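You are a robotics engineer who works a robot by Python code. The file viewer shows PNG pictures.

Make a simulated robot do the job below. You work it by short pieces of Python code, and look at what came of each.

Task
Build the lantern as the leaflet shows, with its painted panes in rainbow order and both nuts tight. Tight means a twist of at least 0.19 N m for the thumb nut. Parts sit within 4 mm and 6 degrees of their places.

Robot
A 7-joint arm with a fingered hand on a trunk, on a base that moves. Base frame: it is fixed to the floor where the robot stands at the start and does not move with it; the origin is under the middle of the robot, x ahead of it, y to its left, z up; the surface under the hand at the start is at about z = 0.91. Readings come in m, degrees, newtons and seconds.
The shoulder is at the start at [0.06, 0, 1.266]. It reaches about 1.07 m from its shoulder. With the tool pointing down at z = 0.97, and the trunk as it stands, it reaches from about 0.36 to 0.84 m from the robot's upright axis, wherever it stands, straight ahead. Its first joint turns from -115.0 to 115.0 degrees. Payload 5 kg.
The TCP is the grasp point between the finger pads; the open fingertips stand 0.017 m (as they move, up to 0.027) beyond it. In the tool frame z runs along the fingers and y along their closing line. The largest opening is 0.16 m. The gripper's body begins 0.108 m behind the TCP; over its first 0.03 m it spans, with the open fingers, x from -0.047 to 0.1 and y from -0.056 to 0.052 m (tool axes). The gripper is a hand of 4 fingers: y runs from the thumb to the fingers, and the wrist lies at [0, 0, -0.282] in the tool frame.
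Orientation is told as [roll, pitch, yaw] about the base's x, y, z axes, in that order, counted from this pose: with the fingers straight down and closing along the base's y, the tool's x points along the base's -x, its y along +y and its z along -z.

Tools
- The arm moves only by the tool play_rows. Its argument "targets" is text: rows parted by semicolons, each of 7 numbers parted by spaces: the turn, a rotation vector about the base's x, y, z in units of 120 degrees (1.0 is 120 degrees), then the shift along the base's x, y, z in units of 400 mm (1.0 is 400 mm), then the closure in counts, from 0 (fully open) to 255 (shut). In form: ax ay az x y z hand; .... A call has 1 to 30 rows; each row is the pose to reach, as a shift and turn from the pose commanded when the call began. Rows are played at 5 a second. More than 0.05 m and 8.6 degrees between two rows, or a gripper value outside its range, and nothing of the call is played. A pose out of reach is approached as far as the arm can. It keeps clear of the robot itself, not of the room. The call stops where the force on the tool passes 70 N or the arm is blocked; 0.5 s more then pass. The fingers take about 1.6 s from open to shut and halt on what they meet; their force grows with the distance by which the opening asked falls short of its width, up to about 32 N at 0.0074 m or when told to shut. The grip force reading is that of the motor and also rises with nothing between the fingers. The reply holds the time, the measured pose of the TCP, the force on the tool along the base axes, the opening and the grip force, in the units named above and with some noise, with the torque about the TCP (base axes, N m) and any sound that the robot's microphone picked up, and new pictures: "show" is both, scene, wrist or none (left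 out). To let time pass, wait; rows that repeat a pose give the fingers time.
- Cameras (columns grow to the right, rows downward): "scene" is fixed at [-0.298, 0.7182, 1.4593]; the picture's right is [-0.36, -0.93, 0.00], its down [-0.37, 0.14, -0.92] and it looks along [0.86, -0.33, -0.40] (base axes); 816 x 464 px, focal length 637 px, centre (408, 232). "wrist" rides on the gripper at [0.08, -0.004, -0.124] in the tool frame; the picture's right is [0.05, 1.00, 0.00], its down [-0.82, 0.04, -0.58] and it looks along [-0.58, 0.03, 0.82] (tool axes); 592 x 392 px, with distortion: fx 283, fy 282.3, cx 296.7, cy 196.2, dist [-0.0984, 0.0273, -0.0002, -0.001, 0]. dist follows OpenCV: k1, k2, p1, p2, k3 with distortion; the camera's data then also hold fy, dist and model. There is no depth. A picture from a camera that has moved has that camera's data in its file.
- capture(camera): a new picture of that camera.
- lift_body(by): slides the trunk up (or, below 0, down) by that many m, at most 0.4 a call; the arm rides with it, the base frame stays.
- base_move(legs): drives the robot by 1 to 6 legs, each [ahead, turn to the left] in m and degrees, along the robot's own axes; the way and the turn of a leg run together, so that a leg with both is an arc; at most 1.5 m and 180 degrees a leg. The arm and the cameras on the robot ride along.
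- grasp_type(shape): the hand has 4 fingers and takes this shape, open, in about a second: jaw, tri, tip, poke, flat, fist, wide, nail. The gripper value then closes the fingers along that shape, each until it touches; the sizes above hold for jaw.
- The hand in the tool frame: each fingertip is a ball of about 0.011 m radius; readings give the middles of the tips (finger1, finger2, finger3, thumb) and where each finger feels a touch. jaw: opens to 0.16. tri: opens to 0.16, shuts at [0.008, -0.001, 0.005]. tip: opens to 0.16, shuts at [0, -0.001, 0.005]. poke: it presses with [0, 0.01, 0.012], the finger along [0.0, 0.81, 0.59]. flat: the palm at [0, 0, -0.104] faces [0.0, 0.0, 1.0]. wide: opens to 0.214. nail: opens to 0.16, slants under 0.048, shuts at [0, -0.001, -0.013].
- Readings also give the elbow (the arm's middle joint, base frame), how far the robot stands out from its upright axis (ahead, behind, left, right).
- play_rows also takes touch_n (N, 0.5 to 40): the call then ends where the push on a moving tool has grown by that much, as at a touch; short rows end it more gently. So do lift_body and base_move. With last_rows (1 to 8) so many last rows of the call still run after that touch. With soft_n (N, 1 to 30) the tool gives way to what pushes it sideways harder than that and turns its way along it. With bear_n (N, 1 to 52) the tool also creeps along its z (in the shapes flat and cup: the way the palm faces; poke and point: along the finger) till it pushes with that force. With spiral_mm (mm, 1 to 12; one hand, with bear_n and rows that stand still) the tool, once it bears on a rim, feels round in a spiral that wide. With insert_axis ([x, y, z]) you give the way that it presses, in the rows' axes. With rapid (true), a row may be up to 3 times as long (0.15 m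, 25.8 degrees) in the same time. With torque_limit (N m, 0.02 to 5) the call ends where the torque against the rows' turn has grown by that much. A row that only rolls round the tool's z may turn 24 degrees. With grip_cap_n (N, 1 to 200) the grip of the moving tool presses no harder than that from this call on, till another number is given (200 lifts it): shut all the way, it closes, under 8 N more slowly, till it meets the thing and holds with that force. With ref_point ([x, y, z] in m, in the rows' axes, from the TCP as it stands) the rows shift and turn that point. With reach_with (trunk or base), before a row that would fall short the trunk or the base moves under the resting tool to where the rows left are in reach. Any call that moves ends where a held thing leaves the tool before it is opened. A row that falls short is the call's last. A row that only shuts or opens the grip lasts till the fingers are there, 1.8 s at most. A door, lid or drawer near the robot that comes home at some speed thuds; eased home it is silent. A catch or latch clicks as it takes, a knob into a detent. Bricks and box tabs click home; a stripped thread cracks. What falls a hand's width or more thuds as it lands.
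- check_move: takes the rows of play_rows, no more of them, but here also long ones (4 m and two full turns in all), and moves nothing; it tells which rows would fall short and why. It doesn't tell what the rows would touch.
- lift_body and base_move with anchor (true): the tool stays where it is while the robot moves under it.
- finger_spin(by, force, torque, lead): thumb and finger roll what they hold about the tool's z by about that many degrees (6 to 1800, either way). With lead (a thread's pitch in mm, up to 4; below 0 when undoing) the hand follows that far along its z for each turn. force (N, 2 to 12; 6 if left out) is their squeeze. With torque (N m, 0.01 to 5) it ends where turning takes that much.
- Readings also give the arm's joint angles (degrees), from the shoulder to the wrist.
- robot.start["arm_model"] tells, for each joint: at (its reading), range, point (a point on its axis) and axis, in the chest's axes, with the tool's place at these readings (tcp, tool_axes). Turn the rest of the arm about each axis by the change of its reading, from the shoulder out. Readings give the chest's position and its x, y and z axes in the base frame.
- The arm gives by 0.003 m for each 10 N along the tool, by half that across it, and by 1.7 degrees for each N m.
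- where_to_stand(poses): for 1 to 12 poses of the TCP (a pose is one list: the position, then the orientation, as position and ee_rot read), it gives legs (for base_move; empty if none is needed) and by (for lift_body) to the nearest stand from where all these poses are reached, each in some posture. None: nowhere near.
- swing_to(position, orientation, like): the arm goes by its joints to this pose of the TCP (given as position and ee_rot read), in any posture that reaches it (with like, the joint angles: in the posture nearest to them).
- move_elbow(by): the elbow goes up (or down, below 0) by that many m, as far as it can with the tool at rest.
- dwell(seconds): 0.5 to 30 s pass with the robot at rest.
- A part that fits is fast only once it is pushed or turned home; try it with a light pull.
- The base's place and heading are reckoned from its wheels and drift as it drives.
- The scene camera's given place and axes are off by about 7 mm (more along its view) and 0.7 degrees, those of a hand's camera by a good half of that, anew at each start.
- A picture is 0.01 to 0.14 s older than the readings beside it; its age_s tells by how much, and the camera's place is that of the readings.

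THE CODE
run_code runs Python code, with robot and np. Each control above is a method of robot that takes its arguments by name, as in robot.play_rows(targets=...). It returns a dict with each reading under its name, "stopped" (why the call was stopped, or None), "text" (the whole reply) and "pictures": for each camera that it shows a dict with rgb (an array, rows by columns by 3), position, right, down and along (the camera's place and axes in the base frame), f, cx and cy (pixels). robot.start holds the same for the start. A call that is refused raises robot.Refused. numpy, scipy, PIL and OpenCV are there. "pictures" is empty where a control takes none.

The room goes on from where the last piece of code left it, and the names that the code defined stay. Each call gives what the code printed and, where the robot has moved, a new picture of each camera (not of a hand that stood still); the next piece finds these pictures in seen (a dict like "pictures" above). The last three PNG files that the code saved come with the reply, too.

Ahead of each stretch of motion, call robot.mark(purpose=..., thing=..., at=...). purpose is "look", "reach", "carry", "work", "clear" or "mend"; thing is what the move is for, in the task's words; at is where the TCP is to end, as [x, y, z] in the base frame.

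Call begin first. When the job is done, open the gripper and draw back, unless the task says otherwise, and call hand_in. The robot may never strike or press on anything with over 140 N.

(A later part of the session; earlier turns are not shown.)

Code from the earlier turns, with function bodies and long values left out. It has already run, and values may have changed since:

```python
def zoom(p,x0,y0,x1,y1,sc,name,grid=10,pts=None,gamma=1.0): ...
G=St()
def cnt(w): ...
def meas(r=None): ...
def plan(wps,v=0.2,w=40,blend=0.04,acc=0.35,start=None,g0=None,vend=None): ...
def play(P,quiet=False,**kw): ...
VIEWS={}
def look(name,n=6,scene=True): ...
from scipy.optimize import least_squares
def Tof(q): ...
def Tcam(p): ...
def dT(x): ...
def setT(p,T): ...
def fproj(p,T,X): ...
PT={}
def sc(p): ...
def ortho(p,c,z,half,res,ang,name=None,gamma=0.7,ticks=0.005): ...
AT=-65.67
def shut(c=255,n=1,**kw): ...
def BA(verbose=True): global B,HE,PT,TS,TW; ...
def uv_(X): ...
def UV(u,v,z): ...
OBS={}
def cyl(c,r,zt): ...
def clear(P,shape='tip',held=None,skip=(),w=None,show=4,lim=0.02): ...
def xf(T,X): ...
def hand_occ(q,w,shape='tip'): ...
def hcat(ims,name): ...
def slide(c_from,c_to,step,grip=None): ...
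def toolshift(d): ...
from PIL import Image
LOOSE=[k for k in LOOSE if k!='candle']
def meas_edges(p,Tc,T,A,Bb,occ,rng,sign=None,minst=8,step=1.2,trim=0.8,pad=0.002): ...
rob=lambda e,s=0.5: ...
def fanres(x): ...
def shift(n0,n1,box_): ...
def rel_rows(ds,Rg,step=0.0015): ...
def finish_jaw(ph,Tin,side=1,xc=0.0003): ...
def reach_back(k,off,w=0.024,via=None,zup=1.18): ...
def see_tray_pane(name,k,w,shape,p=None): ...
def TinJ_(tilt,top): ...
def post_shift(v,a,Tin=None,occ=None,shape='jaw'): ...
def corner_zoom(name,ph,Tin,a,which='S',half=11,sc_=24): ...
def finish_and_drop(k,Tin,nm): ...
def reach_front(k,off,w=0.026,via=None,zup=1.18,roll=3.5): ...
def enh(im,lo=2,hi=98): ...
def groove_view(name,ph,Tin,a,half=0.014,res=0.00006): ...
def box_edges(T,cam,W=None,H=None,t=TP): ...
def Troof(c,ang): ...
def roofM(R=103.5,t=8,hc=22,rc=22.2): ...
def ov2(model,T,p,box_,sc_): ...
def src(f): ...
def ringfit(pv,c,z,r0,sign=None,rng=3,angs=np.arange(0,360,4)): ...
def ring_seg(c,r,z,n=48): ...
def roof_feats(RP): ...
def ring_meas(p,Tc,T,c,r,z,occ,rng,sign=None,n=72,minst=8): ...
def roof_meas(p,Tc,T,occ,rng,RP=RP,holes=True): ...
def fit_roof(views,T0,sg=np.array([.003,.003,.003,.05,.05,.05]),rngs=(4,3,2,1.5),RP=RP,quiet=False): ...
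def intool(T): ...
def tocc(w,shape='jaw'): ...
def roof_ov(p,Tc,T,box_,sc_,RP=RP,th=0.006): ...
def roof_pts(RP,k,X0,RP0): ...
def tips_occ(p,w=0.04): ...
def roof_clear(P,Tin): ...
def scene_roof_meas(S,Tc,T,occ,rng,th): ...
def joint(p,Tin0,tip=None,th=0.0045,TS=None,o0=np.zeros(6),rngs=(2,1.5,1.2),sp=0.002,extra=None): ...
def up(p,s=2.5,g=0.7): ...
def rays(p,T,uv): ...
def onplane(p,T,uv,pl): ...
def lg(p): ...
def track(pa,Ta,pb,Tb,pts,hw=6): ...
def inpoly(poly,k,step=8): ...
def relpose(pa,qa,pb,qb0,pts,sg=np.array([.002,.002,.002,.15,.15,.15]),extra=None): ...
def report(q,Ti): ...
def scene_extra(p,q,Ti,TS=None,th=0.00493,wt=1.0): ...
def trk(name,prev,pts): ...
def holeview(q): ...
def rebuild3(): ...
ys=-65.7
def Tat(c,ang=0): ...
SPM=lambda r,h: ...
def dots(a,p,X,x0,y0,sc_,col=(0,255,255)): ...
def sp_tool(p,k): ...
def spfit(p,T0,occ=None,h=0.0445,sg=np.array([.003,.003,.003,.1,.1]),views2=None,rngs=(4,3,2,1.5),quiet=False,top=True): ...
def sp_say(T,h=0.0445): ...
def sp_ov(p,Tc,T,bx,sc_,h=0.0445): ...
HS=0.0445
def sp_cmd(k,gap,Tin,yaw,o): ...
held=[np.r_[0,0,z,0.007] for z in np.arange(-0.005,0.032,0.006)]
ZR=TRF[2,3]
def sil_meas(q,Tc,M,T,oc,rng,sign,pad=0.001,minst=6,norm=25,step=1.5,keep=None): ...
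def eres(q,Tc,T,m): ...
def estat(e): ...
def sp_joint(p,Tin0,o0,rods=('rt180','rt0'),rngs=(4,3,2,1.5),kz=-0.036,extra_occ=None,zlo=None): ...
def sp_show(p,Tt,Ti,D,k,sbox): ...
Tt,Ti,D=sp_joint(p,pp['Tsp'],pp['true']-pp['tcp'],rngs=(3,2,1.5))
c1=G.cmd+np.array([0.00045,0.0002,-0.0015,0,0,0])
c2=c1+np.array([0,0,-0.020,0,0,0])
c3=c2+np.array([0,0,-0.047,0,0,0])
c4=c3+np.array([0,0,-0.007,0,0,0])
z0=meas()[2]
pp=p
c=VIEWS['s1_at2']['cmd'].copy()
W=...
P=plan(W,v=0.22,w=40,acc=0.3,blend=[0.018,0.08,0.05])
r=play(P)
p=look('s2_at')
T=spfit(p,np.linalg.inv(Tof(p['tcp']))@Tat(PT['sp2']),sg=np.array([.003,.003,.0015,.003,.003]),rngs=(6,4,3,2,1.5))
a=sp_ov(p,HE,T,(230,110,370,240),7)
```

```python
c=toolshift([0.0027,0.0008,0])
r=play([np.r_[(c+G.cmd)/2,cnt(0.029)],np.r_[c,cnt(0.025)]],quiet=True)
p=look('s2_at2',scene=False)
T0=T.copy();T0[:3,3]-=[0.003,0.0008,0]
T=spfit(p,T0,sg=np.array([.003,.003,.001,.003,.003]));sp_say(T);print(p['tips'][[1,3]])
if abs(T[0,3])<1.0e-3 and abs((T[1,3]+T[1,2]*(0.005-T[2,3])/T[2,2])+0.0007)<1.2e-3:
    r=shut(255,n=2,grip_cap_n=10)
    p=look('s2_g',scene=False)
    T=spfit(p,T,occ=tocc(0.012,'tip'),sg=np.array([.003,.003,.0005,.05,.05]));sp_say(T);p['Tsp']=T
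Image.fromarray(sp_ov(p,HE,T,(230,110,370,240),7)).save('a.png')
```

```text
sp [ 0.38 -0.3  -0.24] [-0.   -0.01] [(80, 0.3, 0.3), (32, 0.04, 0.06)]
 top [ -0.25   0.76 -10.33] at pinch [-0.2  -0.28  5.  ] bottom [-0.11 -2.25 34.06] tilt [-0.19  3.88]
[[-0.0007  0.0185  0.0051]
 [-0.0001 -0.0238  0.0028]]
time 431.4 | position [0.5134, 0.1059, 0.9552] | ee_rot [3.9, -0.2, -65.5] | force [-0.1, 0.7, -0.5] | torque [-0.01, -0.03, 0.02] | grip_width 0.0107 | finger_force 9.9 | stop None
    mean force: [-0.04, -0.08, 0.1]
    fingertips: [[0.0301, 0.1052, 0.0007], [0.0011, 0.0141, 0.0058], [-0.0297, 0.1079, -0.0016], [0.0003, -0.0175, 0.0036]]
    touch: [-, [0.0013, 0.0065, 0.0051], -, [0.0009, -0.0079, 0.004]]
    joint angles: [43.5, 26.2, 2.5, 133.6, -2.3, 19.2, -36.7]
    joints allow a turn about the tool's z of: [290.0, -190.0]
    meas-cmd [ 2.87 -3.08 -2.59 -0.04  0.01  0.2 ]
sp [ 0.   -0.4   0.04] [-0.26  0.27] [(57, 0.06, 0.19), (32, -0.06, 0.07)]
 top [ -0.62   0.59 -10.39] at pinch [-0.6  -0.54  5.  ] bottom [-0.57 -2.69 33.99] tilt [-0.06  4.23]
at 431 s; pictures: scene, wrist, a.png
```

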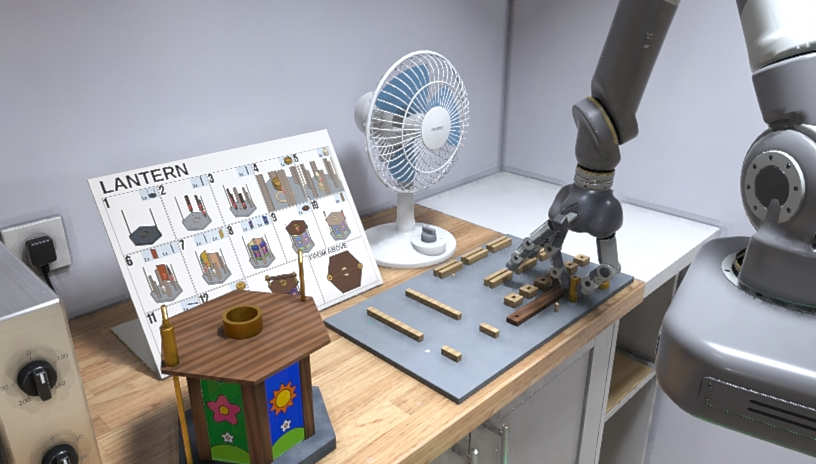

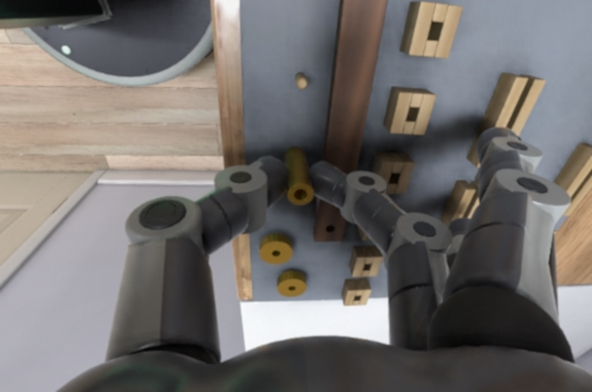

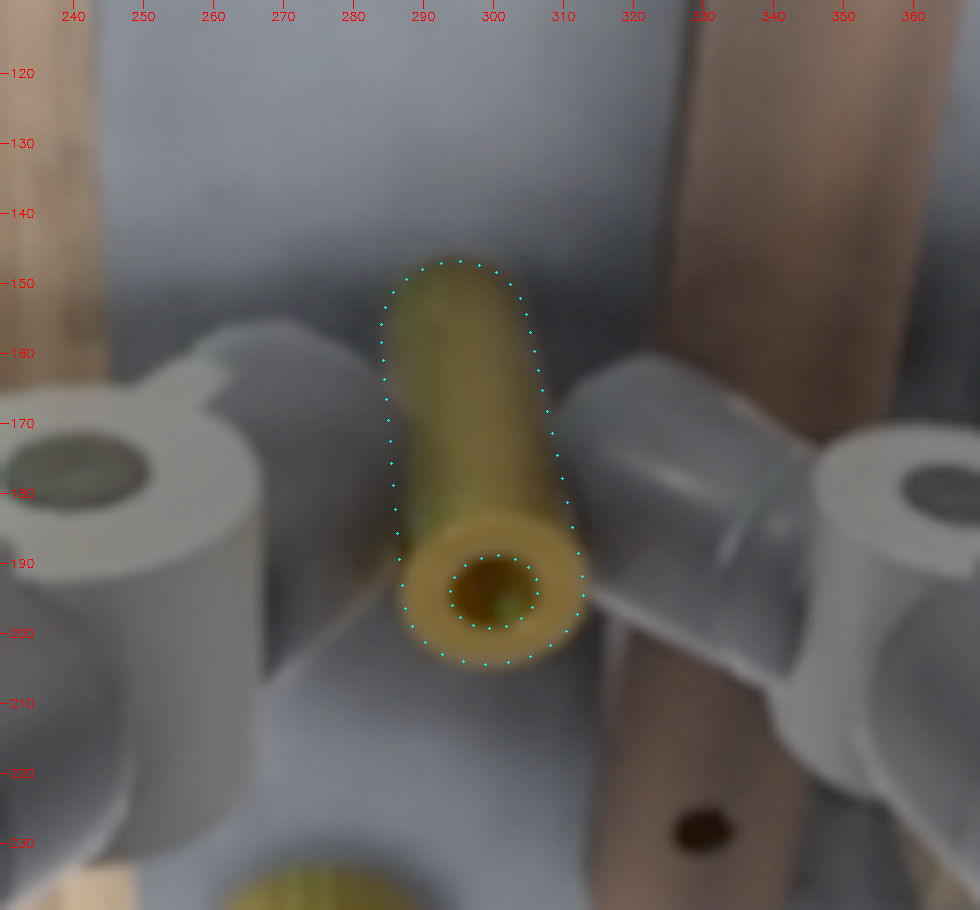

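```python
LOOSE.remove('sp2');rebuild3();OBS['spL']=cyl(PT['rt180'],0.007,ZR+HS)
TinS=p['Tsp'].copy();TinS=TinS@dT([0,0,0,0,0,0])
o_l=np.array([0.0015,0.001,0.0005,-0.2,0,-0.1])
c=sp_cmd('rt0',0.008,TinS,ys,o_l);c[3]+=0.3;print(c)
robot.mark(purpose='carry',thing='spacer',at=[float(PT['rt0'][0]),float(PT['rt0'][1]),1.105])
W=[np.r_[G.cmd[:2],1.07,G.cmd[3:],255],np.r_[0.45,0.40,1.203,c[3:],255],np.r_[c[0]+0.003,c[1]-0.018,1.203,c[3:],255],np.r_[c,255]]
P=plan(W,v=0.22,w=40,acc=0.3,blend=[0.05,0.08,0.018])
clear(P,'tip',held=held,w=0.012,show=8,lim=0.03);print(len(P))
r=play(P)
p=look('s2_a')
T=spfit(p,TinS,occ=tocc(0.012,'tip'),sg=np.array([.003,.003,.0005,.05,.05]));p['Tsp']=T
Tt,Ti,D=sp_joint(p,p['Tsp'],np.array([0.001,0.001,0.001,0,0,0]),rods=('rt0',),rngs=(5,4,3,2,1.5))
sp_show(p,Tt,Ti,D,'rt0',(275,205,330,275))
```

```text
[ 4.16610283e-01  5.84690341e-01  1.18109842e+00  4.73180902e+00
 -6.33443206e-02 -6.56000000e+01]
clear(18 rows): ['held-rod0 3.4@17', 'held-counter 5.1@0', 'held-bar 9.2@0', 'f2-bar 13.8@0', 'thumb-counter 25.7@0', 'f2-counter 27.2@0', 'thumb-rod0 27.7@17', 'f2-rod0 27.9@17']
18
time 435.5 | position [0.4162, 0.5834, 1.1812] | ee_rot [4.7, -0.2, -65.6] | force [-1.2, -1.2, 0.2] | torque [-0.02, -0.06, 0.0] | grip_width 0.0104 | finger_force 10.1 | stop None
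    fingertips: [[0.0297, 0.0939, 0.0051], [0.0011, 0.0141, 0.0058], [-0.0295, 0.0988, 0.0023], [0.0003, -0.0175, 0.0036]]
    touch: [-, [0.0007, 0.0063, 0.0047], -, [0.0009, -0.0079, 0.0043]]
    joint angles: [1.4, 20.8, 28.0, 100.0, -33.6, 68.8, 25.3]
    joints allow a turn about the tool's z of: [160.0, -210.0]
    meas-cmd [-0.41 -1.29  0.1  -0.03 -0.14  0.  ]
sp [ 0.09  0.16 -0.04] [-0.36  0.14] [(27, 0.23, 0.34), (32, -0.01, 0.05)]
true-tcp [ 0.53  1.42  0.21  0.01 -0.02 -0.03] {'sp_w': (27, 0.4, 0.43), 'sp_h': (32, -0.03, 0.04), 'sp_s': (24, 0.05, 0.2), 'rt0': (34, 0.17, 0.21), 'e0': (43, -0.11, 0.12), 'e1': (28, 0.07, 0.08), 'e4': (30, 0.04, 0.06), 'e5': (45, 0.08, 0.14), 'ro': (35, -0.07, 0.07), 'ri': (35, 0.04, 0.12)}
 top [  0.23   0.67 -11.42] at pinch [ 0.61 -0.28  5.  ] bottom [ 1.26 -1.89 32.99] tilt [-1.33  3.29]
 bottom-tip [-1.19  1.13  8.87] top [-1.84 -0.1 ] tilt [-0.83 -1.59]
at 435 s; pictures: scene, wrist, a.png
```

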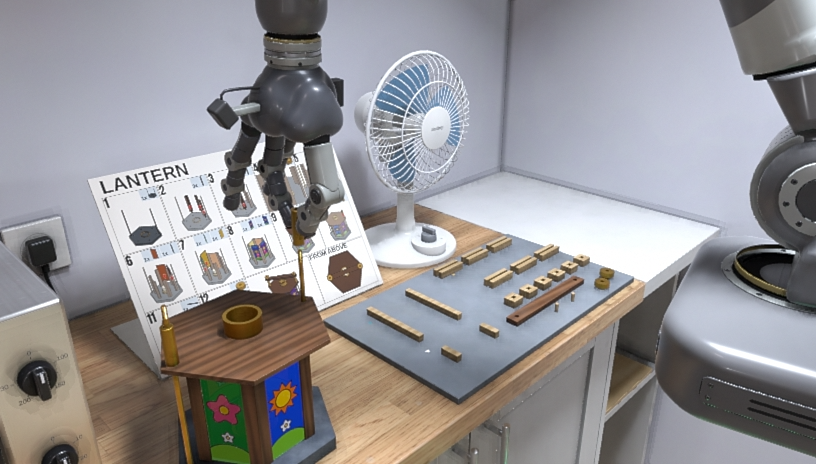

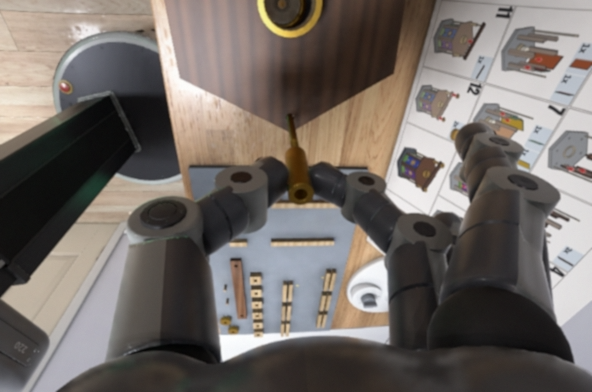

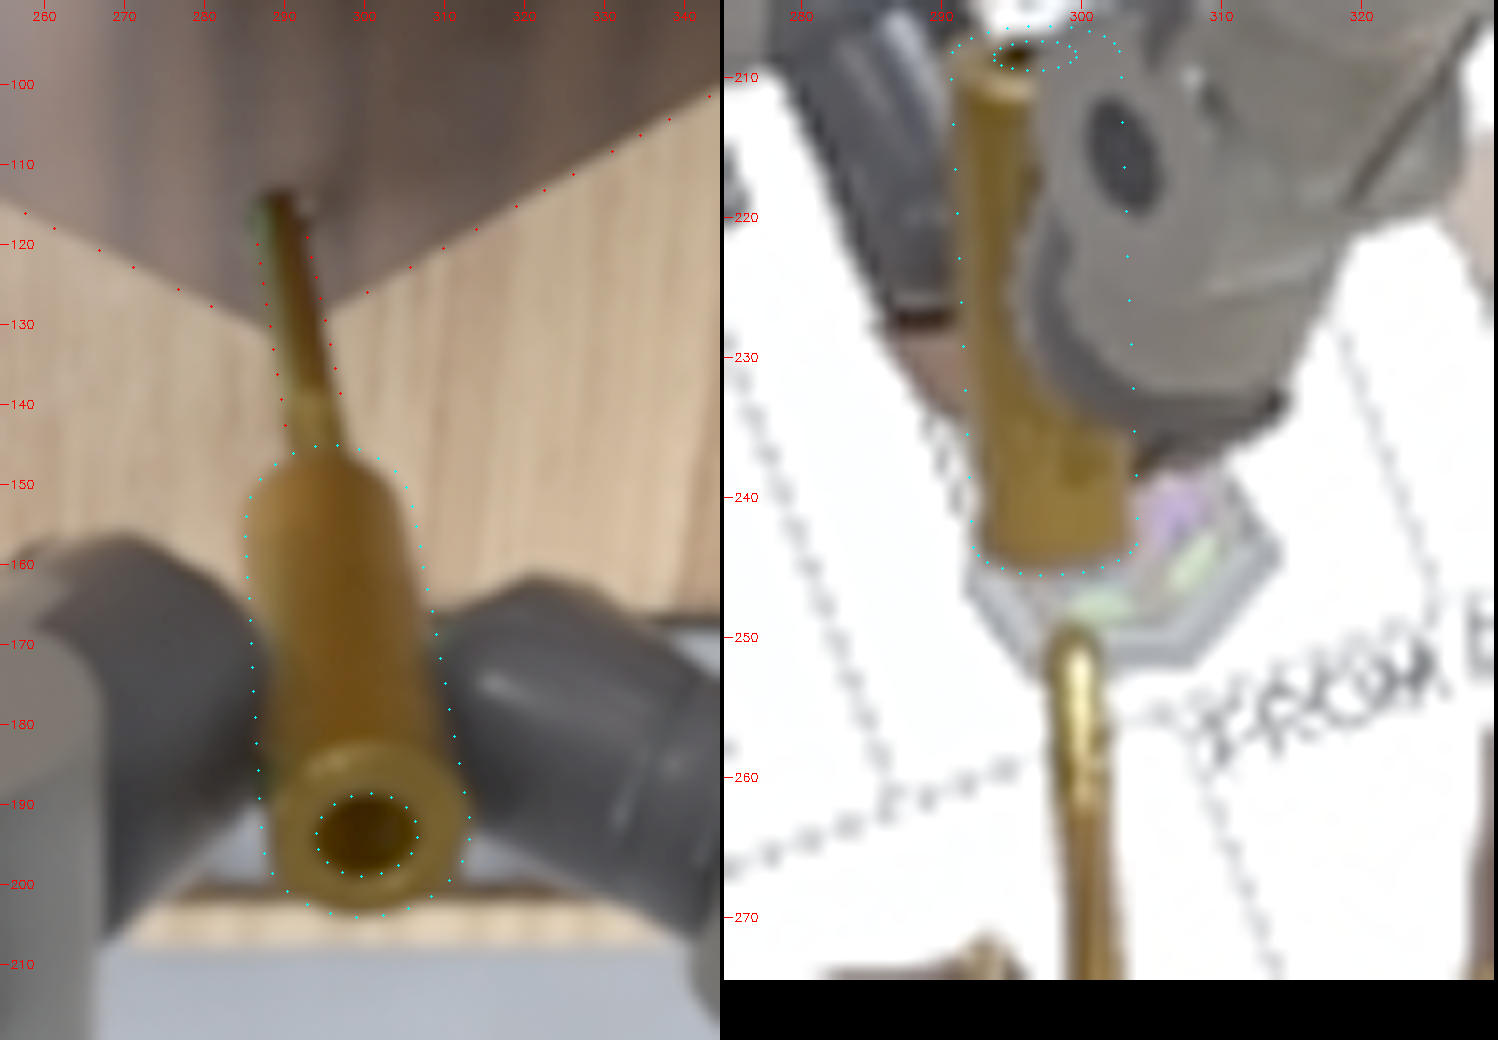

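```python
YB=[0.0,0.2,1.0]
Tt,Ti,D=sp_joint(p,VIEWS['s2_g']['Tsp'],np.array([0.0005,0.0014,0.0002,0,0,0]),rods=('rt0',),rngs=(3,2,1.5),kz=-0.032)
sp_show(p,Tt,Ti,D,'rt0',(275,205,330,275))
```

```text
true-tcp [ 0.35  1.78  0.25 -0.   -0.06 -0.03] {'sp_w': (53, 0.26, 0.29), 'sp_h': (32, 0.03, 0.04), 'sp_s': (28, -0.11, 0.45), 'rt0': (35, 0.12, 0.17), 'e0': (43, -0.12, 0.12), 'e1': (28, 0.07, 0.07), 'e4': (30, 0.05, 0.06), 'e5': (45, 0.07, 0.15), 'ro': (35, -0.04, 0.05), 'ri': (35, 0.06, 0.14)}
 top [  0.31   0.68 -11.52] at pinch [ 0.41 -0.47  5.  ] bottom [ 0.59 -2.42 32.88] tilt [-0.37  3.99]
 bottom-tip [-1.58  0.64  8.98] top [-2.04  0.33] tilt [-0.6  -0.39]
at 435 s; pictures: a.png
```

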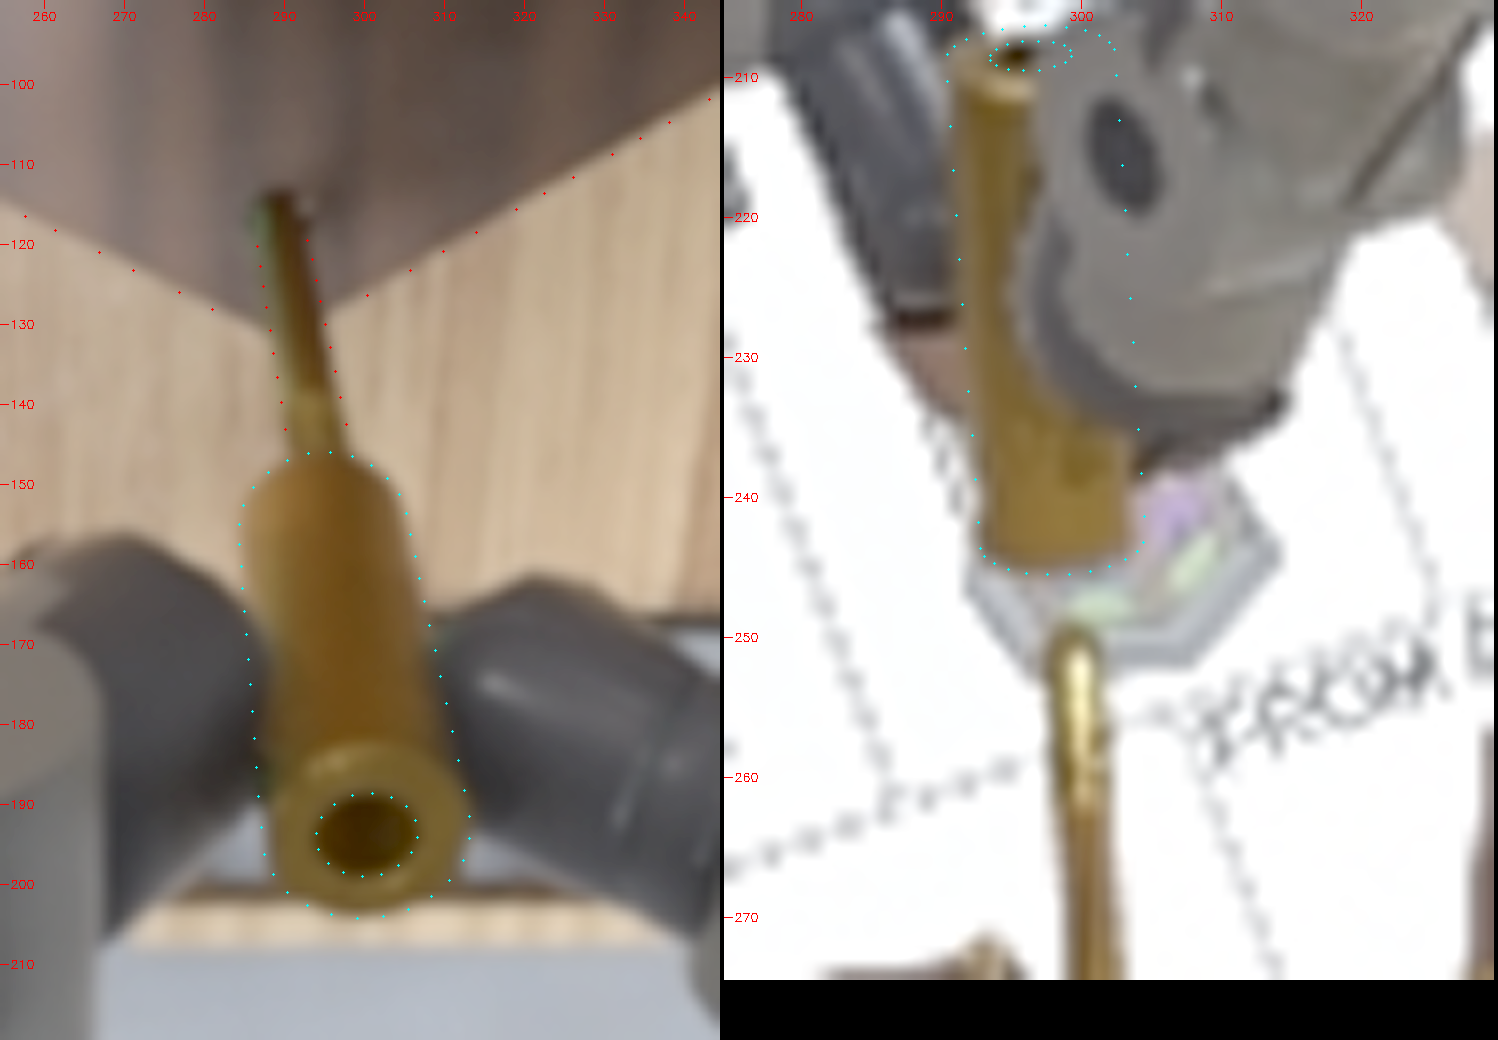

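```python
c=G.cmd+np.array([0.0016,-0.0007,-0.0063,0,0,0])
r=play(slide(G.cmd,c,0.003,255),quiet=True)
pp=p;p=look('s2_b')
Tt,Ti,D=sp_joint(p,pp['Tsp'],pp['true']-pp['tcp'],rods=('rt0',),rngs=(3,2,1.5),kz=-0.032)
sp_show(p,Tt,Ti,D,'rt0',(275,205,330,275))
```

```text
true-tcp [ 0.18  1.55  0.51  0.01 -0.11 -0.04] {'sp_w': (51, 0.29, 0.41), 'sp_h': (32, -0.01, 0.08), 'sp_s': (29, -0.01, 0.32), 'rt0': (33, 0.1, 0.11), 'e0': (44, -0.13, 0.14), 'e1': (29, 0.01, 0.07), 'e4': (31, -0.01, 0.1), 'e5': (47, 0.06, 0.12), 'ro': (33, -0.01, 0.04), 'ri': (33, 0.08, 0.11)}
 top [  0.49   0.65 -11.87] at pinch [ 0.58 -0.51  5.  ] bottom [ 0.71 -2.41 32.53] tilt [-0.28  3.93]
 bottom-tip [0.08 0.24 1.99] top [-0.45 -0.06] tilt [-0.67 -0.39]
at 436 s; pictures: scene, wrist, a.png
```

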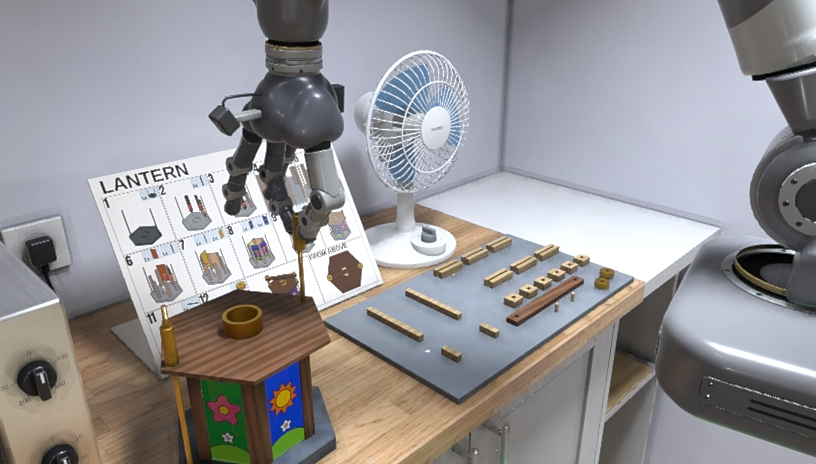

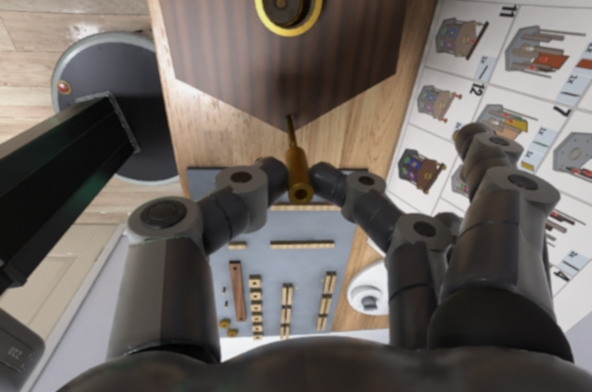

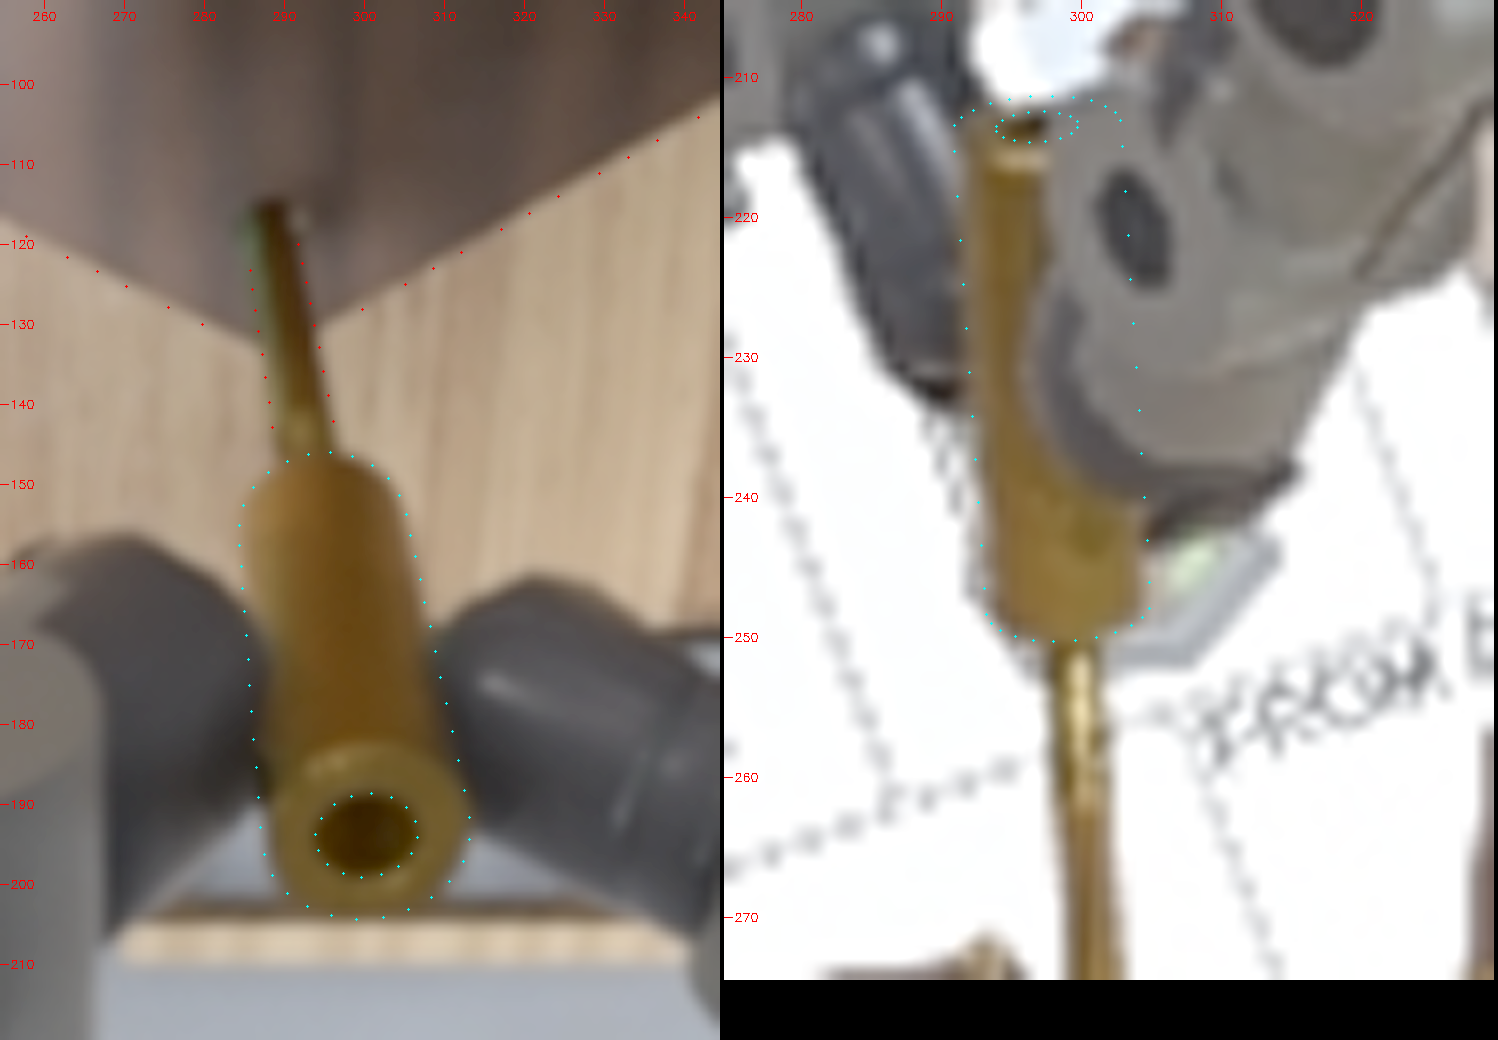

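```python
c1=G.cmd+np.array([0.0,-0.0002,-0.0015,0,0,0]);c2=c1+np.array([0,0,-0.020,0,0,0]);c3=c2+np.array([0.0002,0,-0.046,0,0,0]);c4=c3+np.array([0,0,-0.0075,0,0,0])
z0=meas()[2]
r=play([np.r_[c1,255]]+slide(c1,c2,0.0025,255)+slide(c2,c3,0.005,255)+slide(c3,c4,0.0015,255),touch_n=3)
print('went',(z0-meas()[2])*1e3)
pp=p;p=look('s2_c')
hcat([zoom(p,240,90,360,240,6,None,10,gamma=0.7),zoom(p['S'],260,220,350,330,8,None,10,gamma=0.7)],'a.png')
```

```text
time 442.1 | position [0.4181, 0.5825, 1.1016] | ee_rot [4.7, -0.1, -65.6] | force [-0.2, -0.3, 0.9] | torque [-0.01, 0.0, -0.02] | grip_width 0.009 | finger_force 6.2 | stop stopped in row 26: the force on the tool changed by as much as was asked; the commanded pose now lies on the row's line, as far along as the tool got
    fingertips: [[0.0299, 0.0976, 0.0033], [-0.0004, 0.0146, 0.007], [-0.0297, 0.097, 0.0041], [0.0003, -0.0175, 0.0036]]
    touch: [-, [0.0002, 0.0071, 0.0054], -, [0.0006, -0.0075, 0.0049]]
    joint angles: [-0.4, 26.3, 25.8, 104.9, -33.8, 57.0, 32.2]
    joints allow a turn about the tool's z of: [260.0, -220.0]
    stopped in row 26: the force on the tool changed by as much as was asked; the commanded pose now lies on the row's line, as far along as the tool got
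    meas-cmd [0. 0. 0. 0. 0. 0.]
went 72.00000000000006
at 442 s; pictures: scene, wrist, a.png
```

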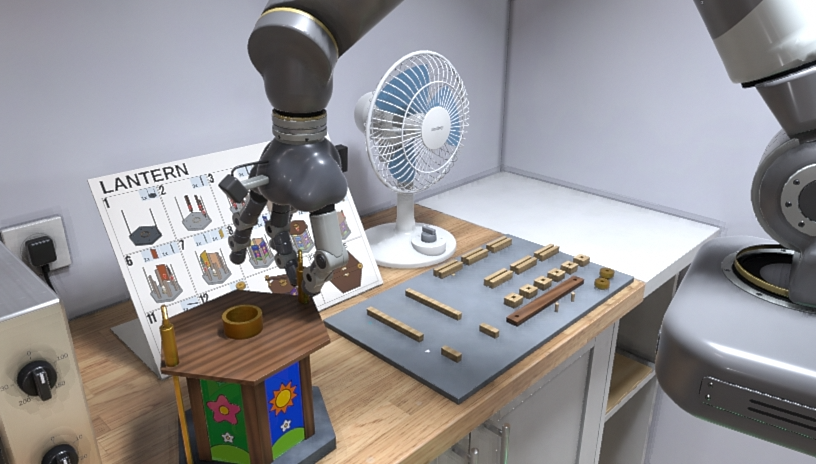

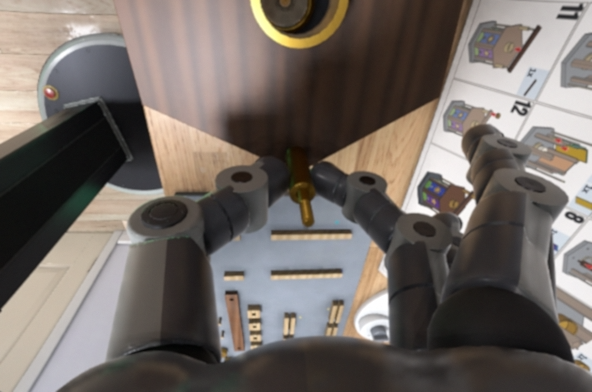

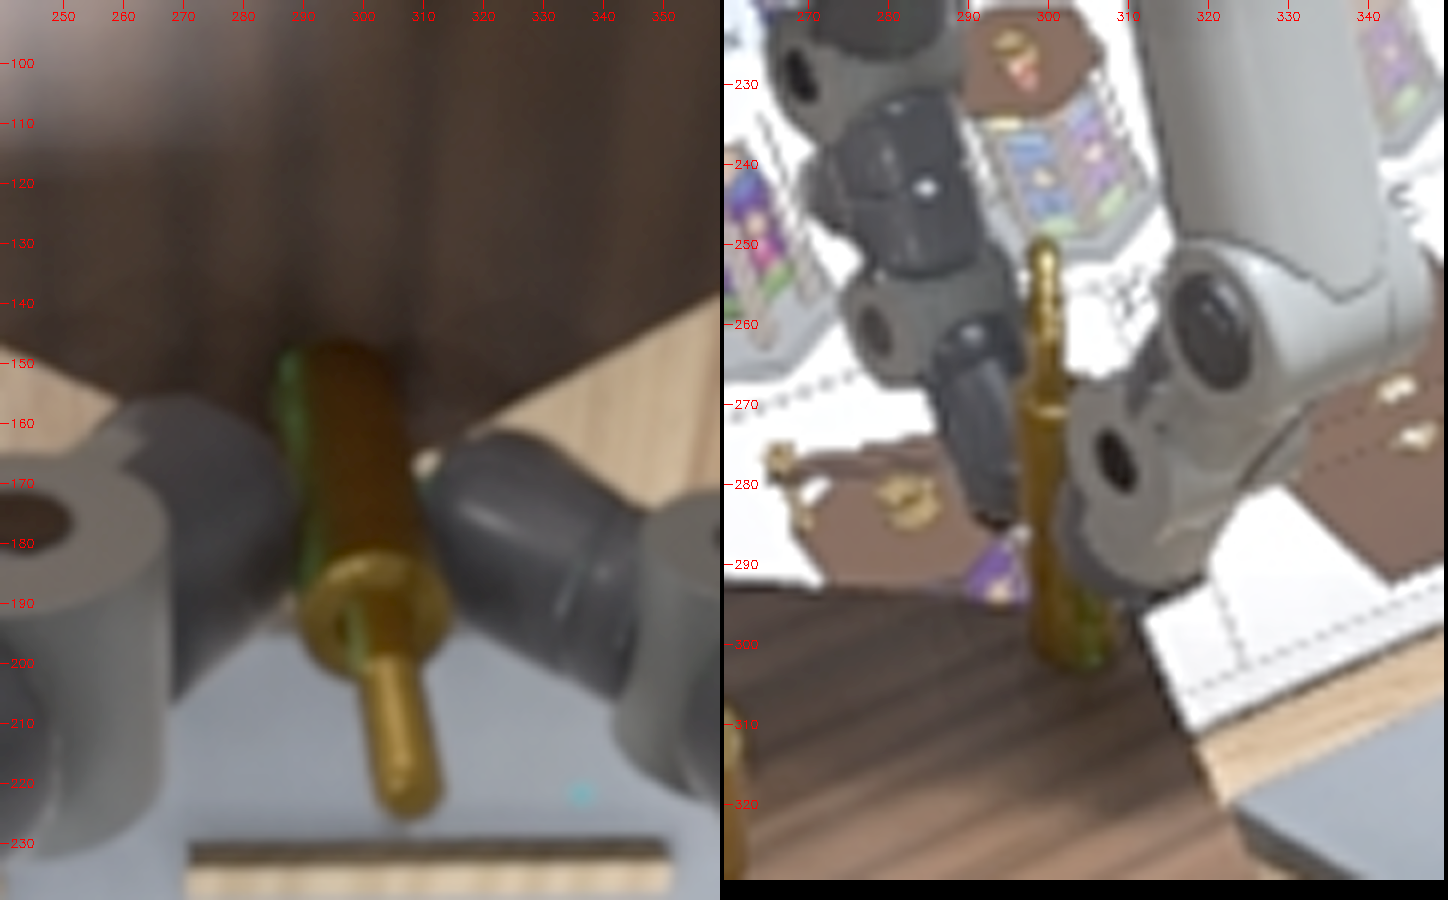

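```python
BC=(PT['bhL']+PT['bhR'])/2;AB=np.degrees(np.arctan2(*(PT['bhR']-PT['bhL'])[1::-1]));print(BC,AB,uv_(BC))
TB0=Troof(BC,AB)
def bar_lines(L=0.103,W=0.011,t=0.010):
    c=np.array([[L,W],[L,-W],[-L,-W],[-L,W],[L,W]]);X=[]
    for z in(0,-t):
        for a,b in zip(c[:-1],c[1:]):
            n=max(3,int(np.linalg.norm(b-a)/0.004));X+=[np.r_[a+(b-a)*s,z] for s in np.arange(n)/n]
    return np.array(X)
ims=[]
for k,bx in(('rf_at',(60,125,135,200)),('rf_g0',(30,150,105,225))):
    q=VIEWS[k];pv=setT(q,Tof(q['true'])@HE);a=zoom(q,*bx,10,None,10,gamma=0.6);dots(a,pv,xf(TB0,bar_lines()),bx[0],bx[1],10);ims.append(a)
hcat(ims,'a.png')
Sx=sc(VIEWS['s2_c']['S']);bx=(495,265,600,332);a=zoom(Sx,*bx,14,None,10,gamma=0.7);dots(a,Sx,xf(TB0,bar_lines()),bx[0],bx[1],14);Image.fromarray(a).save('b.png')
q=VIEWS['s1_h'];pv=setT(q,Tof(q['true'])@HE)
ortho(pv,UV(-0.08,0.55,0.935),0.935,(0.13,0.07),0.00018,AT,'c.png',ticks=0.01)
```

```text
[0.52448843 0.14934572 0.93316001] -65.50288732848593 [-0.08   0.539  0.933]
at 442 s; pictures: a.png, b.png, c.png
```

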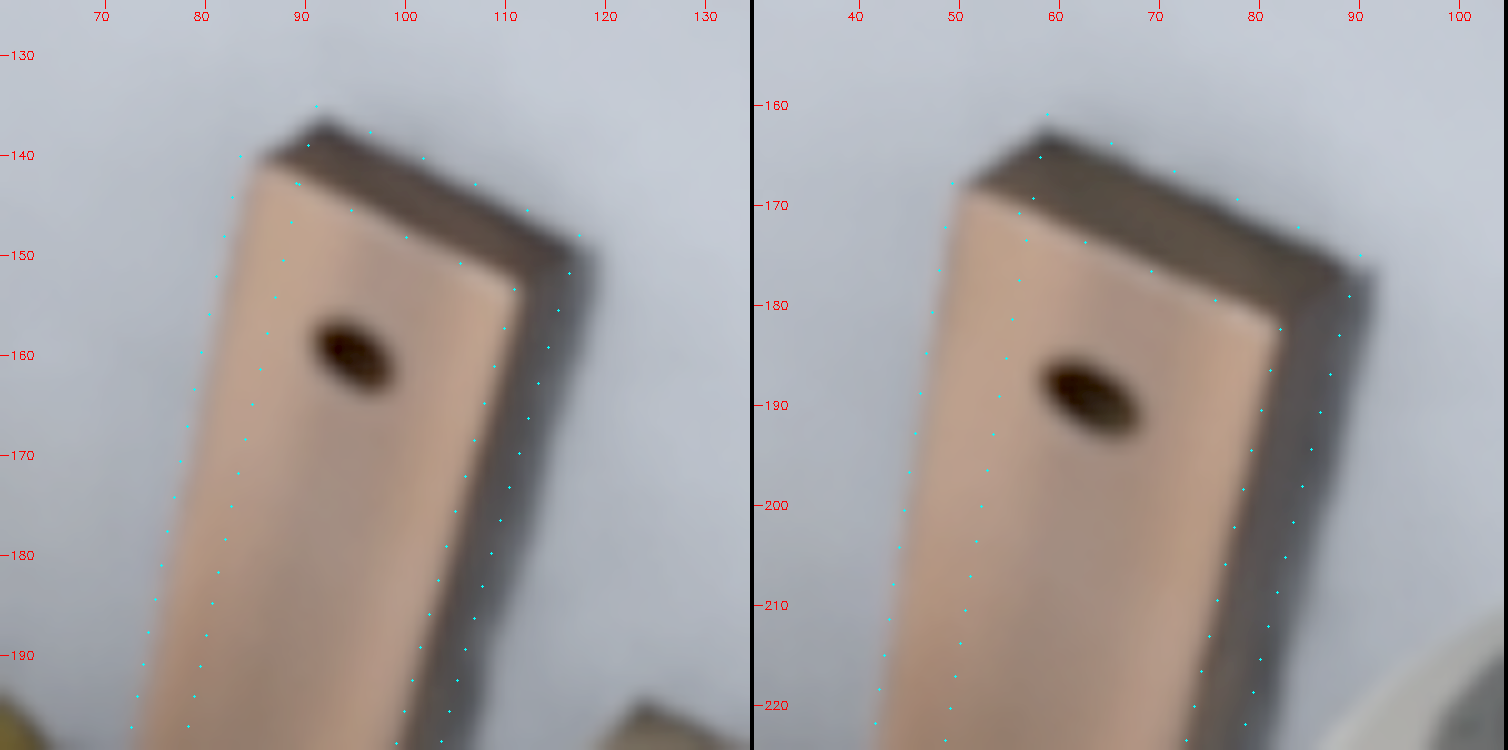

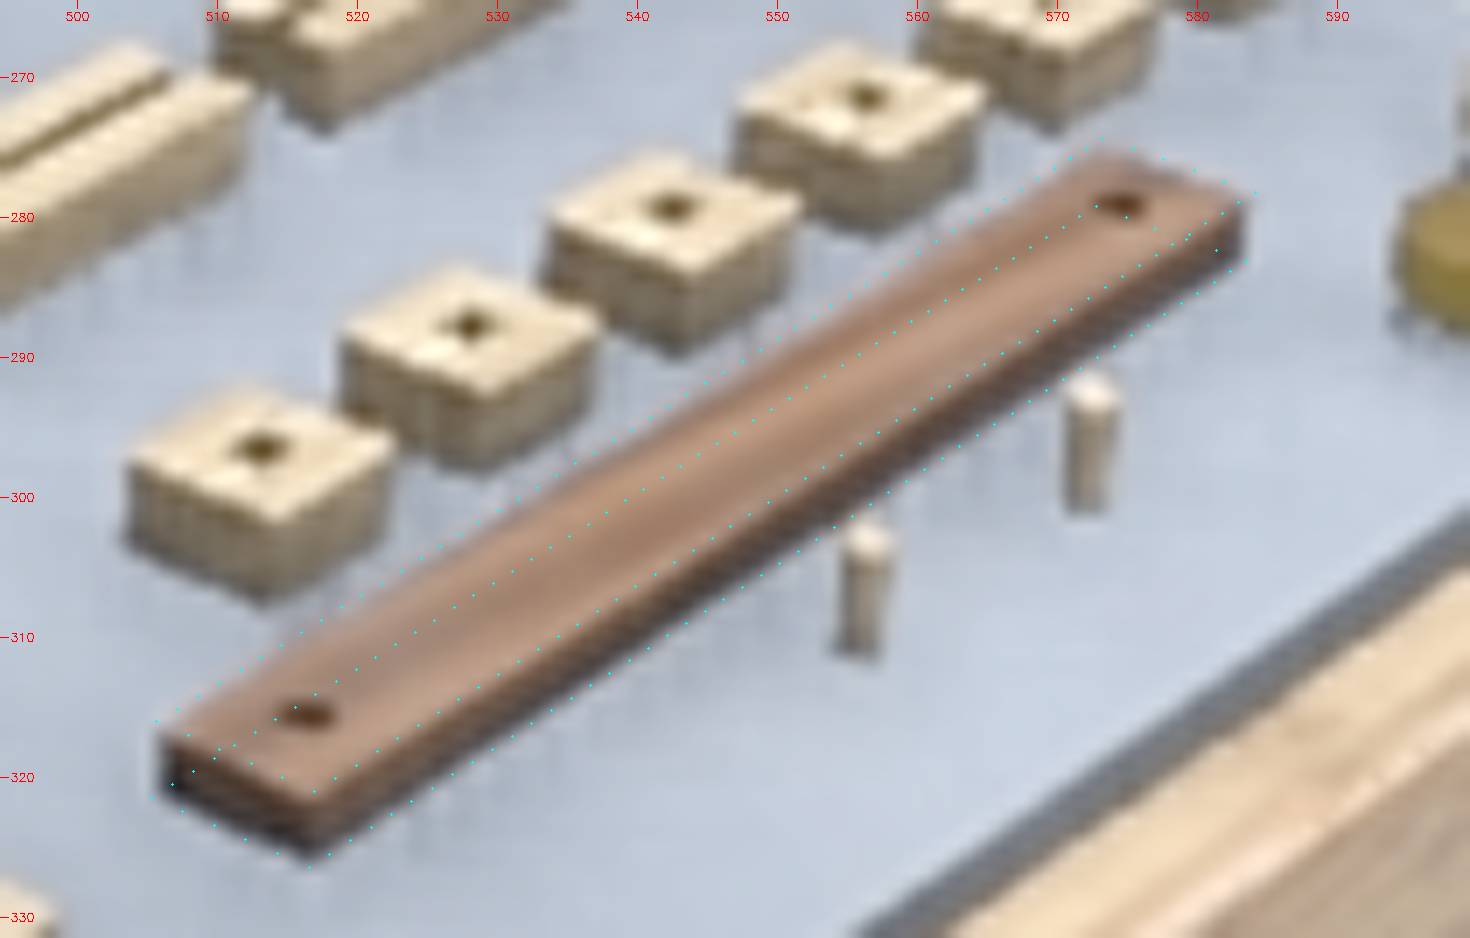

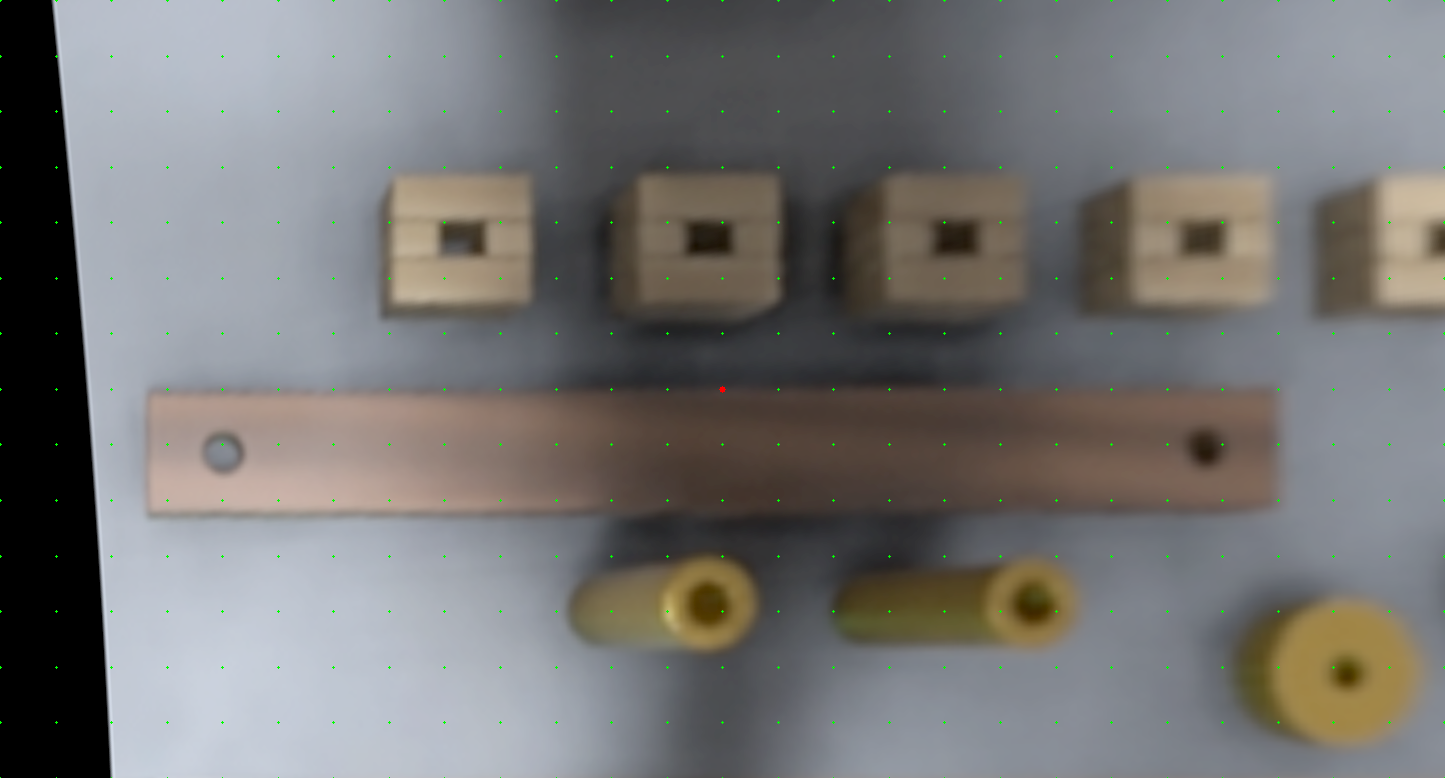

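```python
q=VIEWS['s1_h'];pv=setT(q,Tof(q['true'])@HE)
a=ortho(pv,UV(-0.04,0.60,0.937),0.937,(0.09,0.11),0.00022,AT,None,ticks=0.01)
q=VIEWS['s2_a'];pv2=setT(q,Tof(q['true'])@HE)
b=ortho(pv2,UV(-0.04,0.60,0.937),0.937,(0.09,0.11),0.00022,AT,None,ticks=0.01)
hcat([a,b],'a.png')
# heights: bar thickness and tray level from several stored views
def boxfit(views,T0,x0,sg):
    x=np.array(x0,float)
    for rng in(2.5,1.5,1.2):
        D=[]
        for q,Tc in views:
            L,W,t=x[4:7];T=Troof(T0[:3,3]+x[:3],AB+x[3])
            c=np.array([[1,1],[1,-1],[-1,-1],[-1,1],[1,1]],float);cam=xf(np.linalg.inv(T),Tc[:3,3][None])[0]
            for a_,b_ in zip(c[:-1],c[1:]):
                nrm=(a_+b_)/2;front=(cam[:2]-nrm*[L,W])@nrm/cam[2]
                for zz in((0,-1) if front>0.45 else (0,) if front<0 else (-1,)):
                    U=np.c_[a_+(b_-a_)*np.linspace(0.12,0.88,5)[:,None],np.full(5,zz)]
                    occ=hand_occ(q['tcp'],0.07,'jaw') if 'tcp' in q else None
                    m=meas_edges(q,Tc,T,U[:-1]*[L,W,t],U[1:]*[L,W,t],occ,rng,pad=0.004)
                    if m is not None: D.append((q,Tc,m,m[0]/[L,W,t]))
        res=lambda x:np.concatenate([(x-x0)/sg]+[rob(((fproj(q,Tc,xf(Troof(T0[:3,3]+x[:3],AB+x[3]),U*x[4:7]))-m[1])*m[2]).sum(1))*m[3] for q,Tc,m,U in D])
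        x=least_squares(res,x,x_scale=sg).x
    print((x*[1e3,1e3,1e3,1,1e3,1e3,1e3]).round(2));return x
V=[(VIEWS[k],Tof(VIEWS[k]['true'])@HE) for k in('rf_at','rf_g0','s1_h')];Sx=sc(VIEWS['s2_c']['S'])
x=boxfit(V+[(Sx,Tcam(Sx))],TB0,[0,0,0,0,0.102,0.011,0.0095],np.array([.002,.002,.002,.5,.003,.002,.003]))
```

```text
[ 1.8000e-01 -5.1000e-01 -1.2000e+00  1.0000e-02  1.0308e+02  1.1370e+01
  8.5200e+00]
at 442 s; pictures: a.png
```

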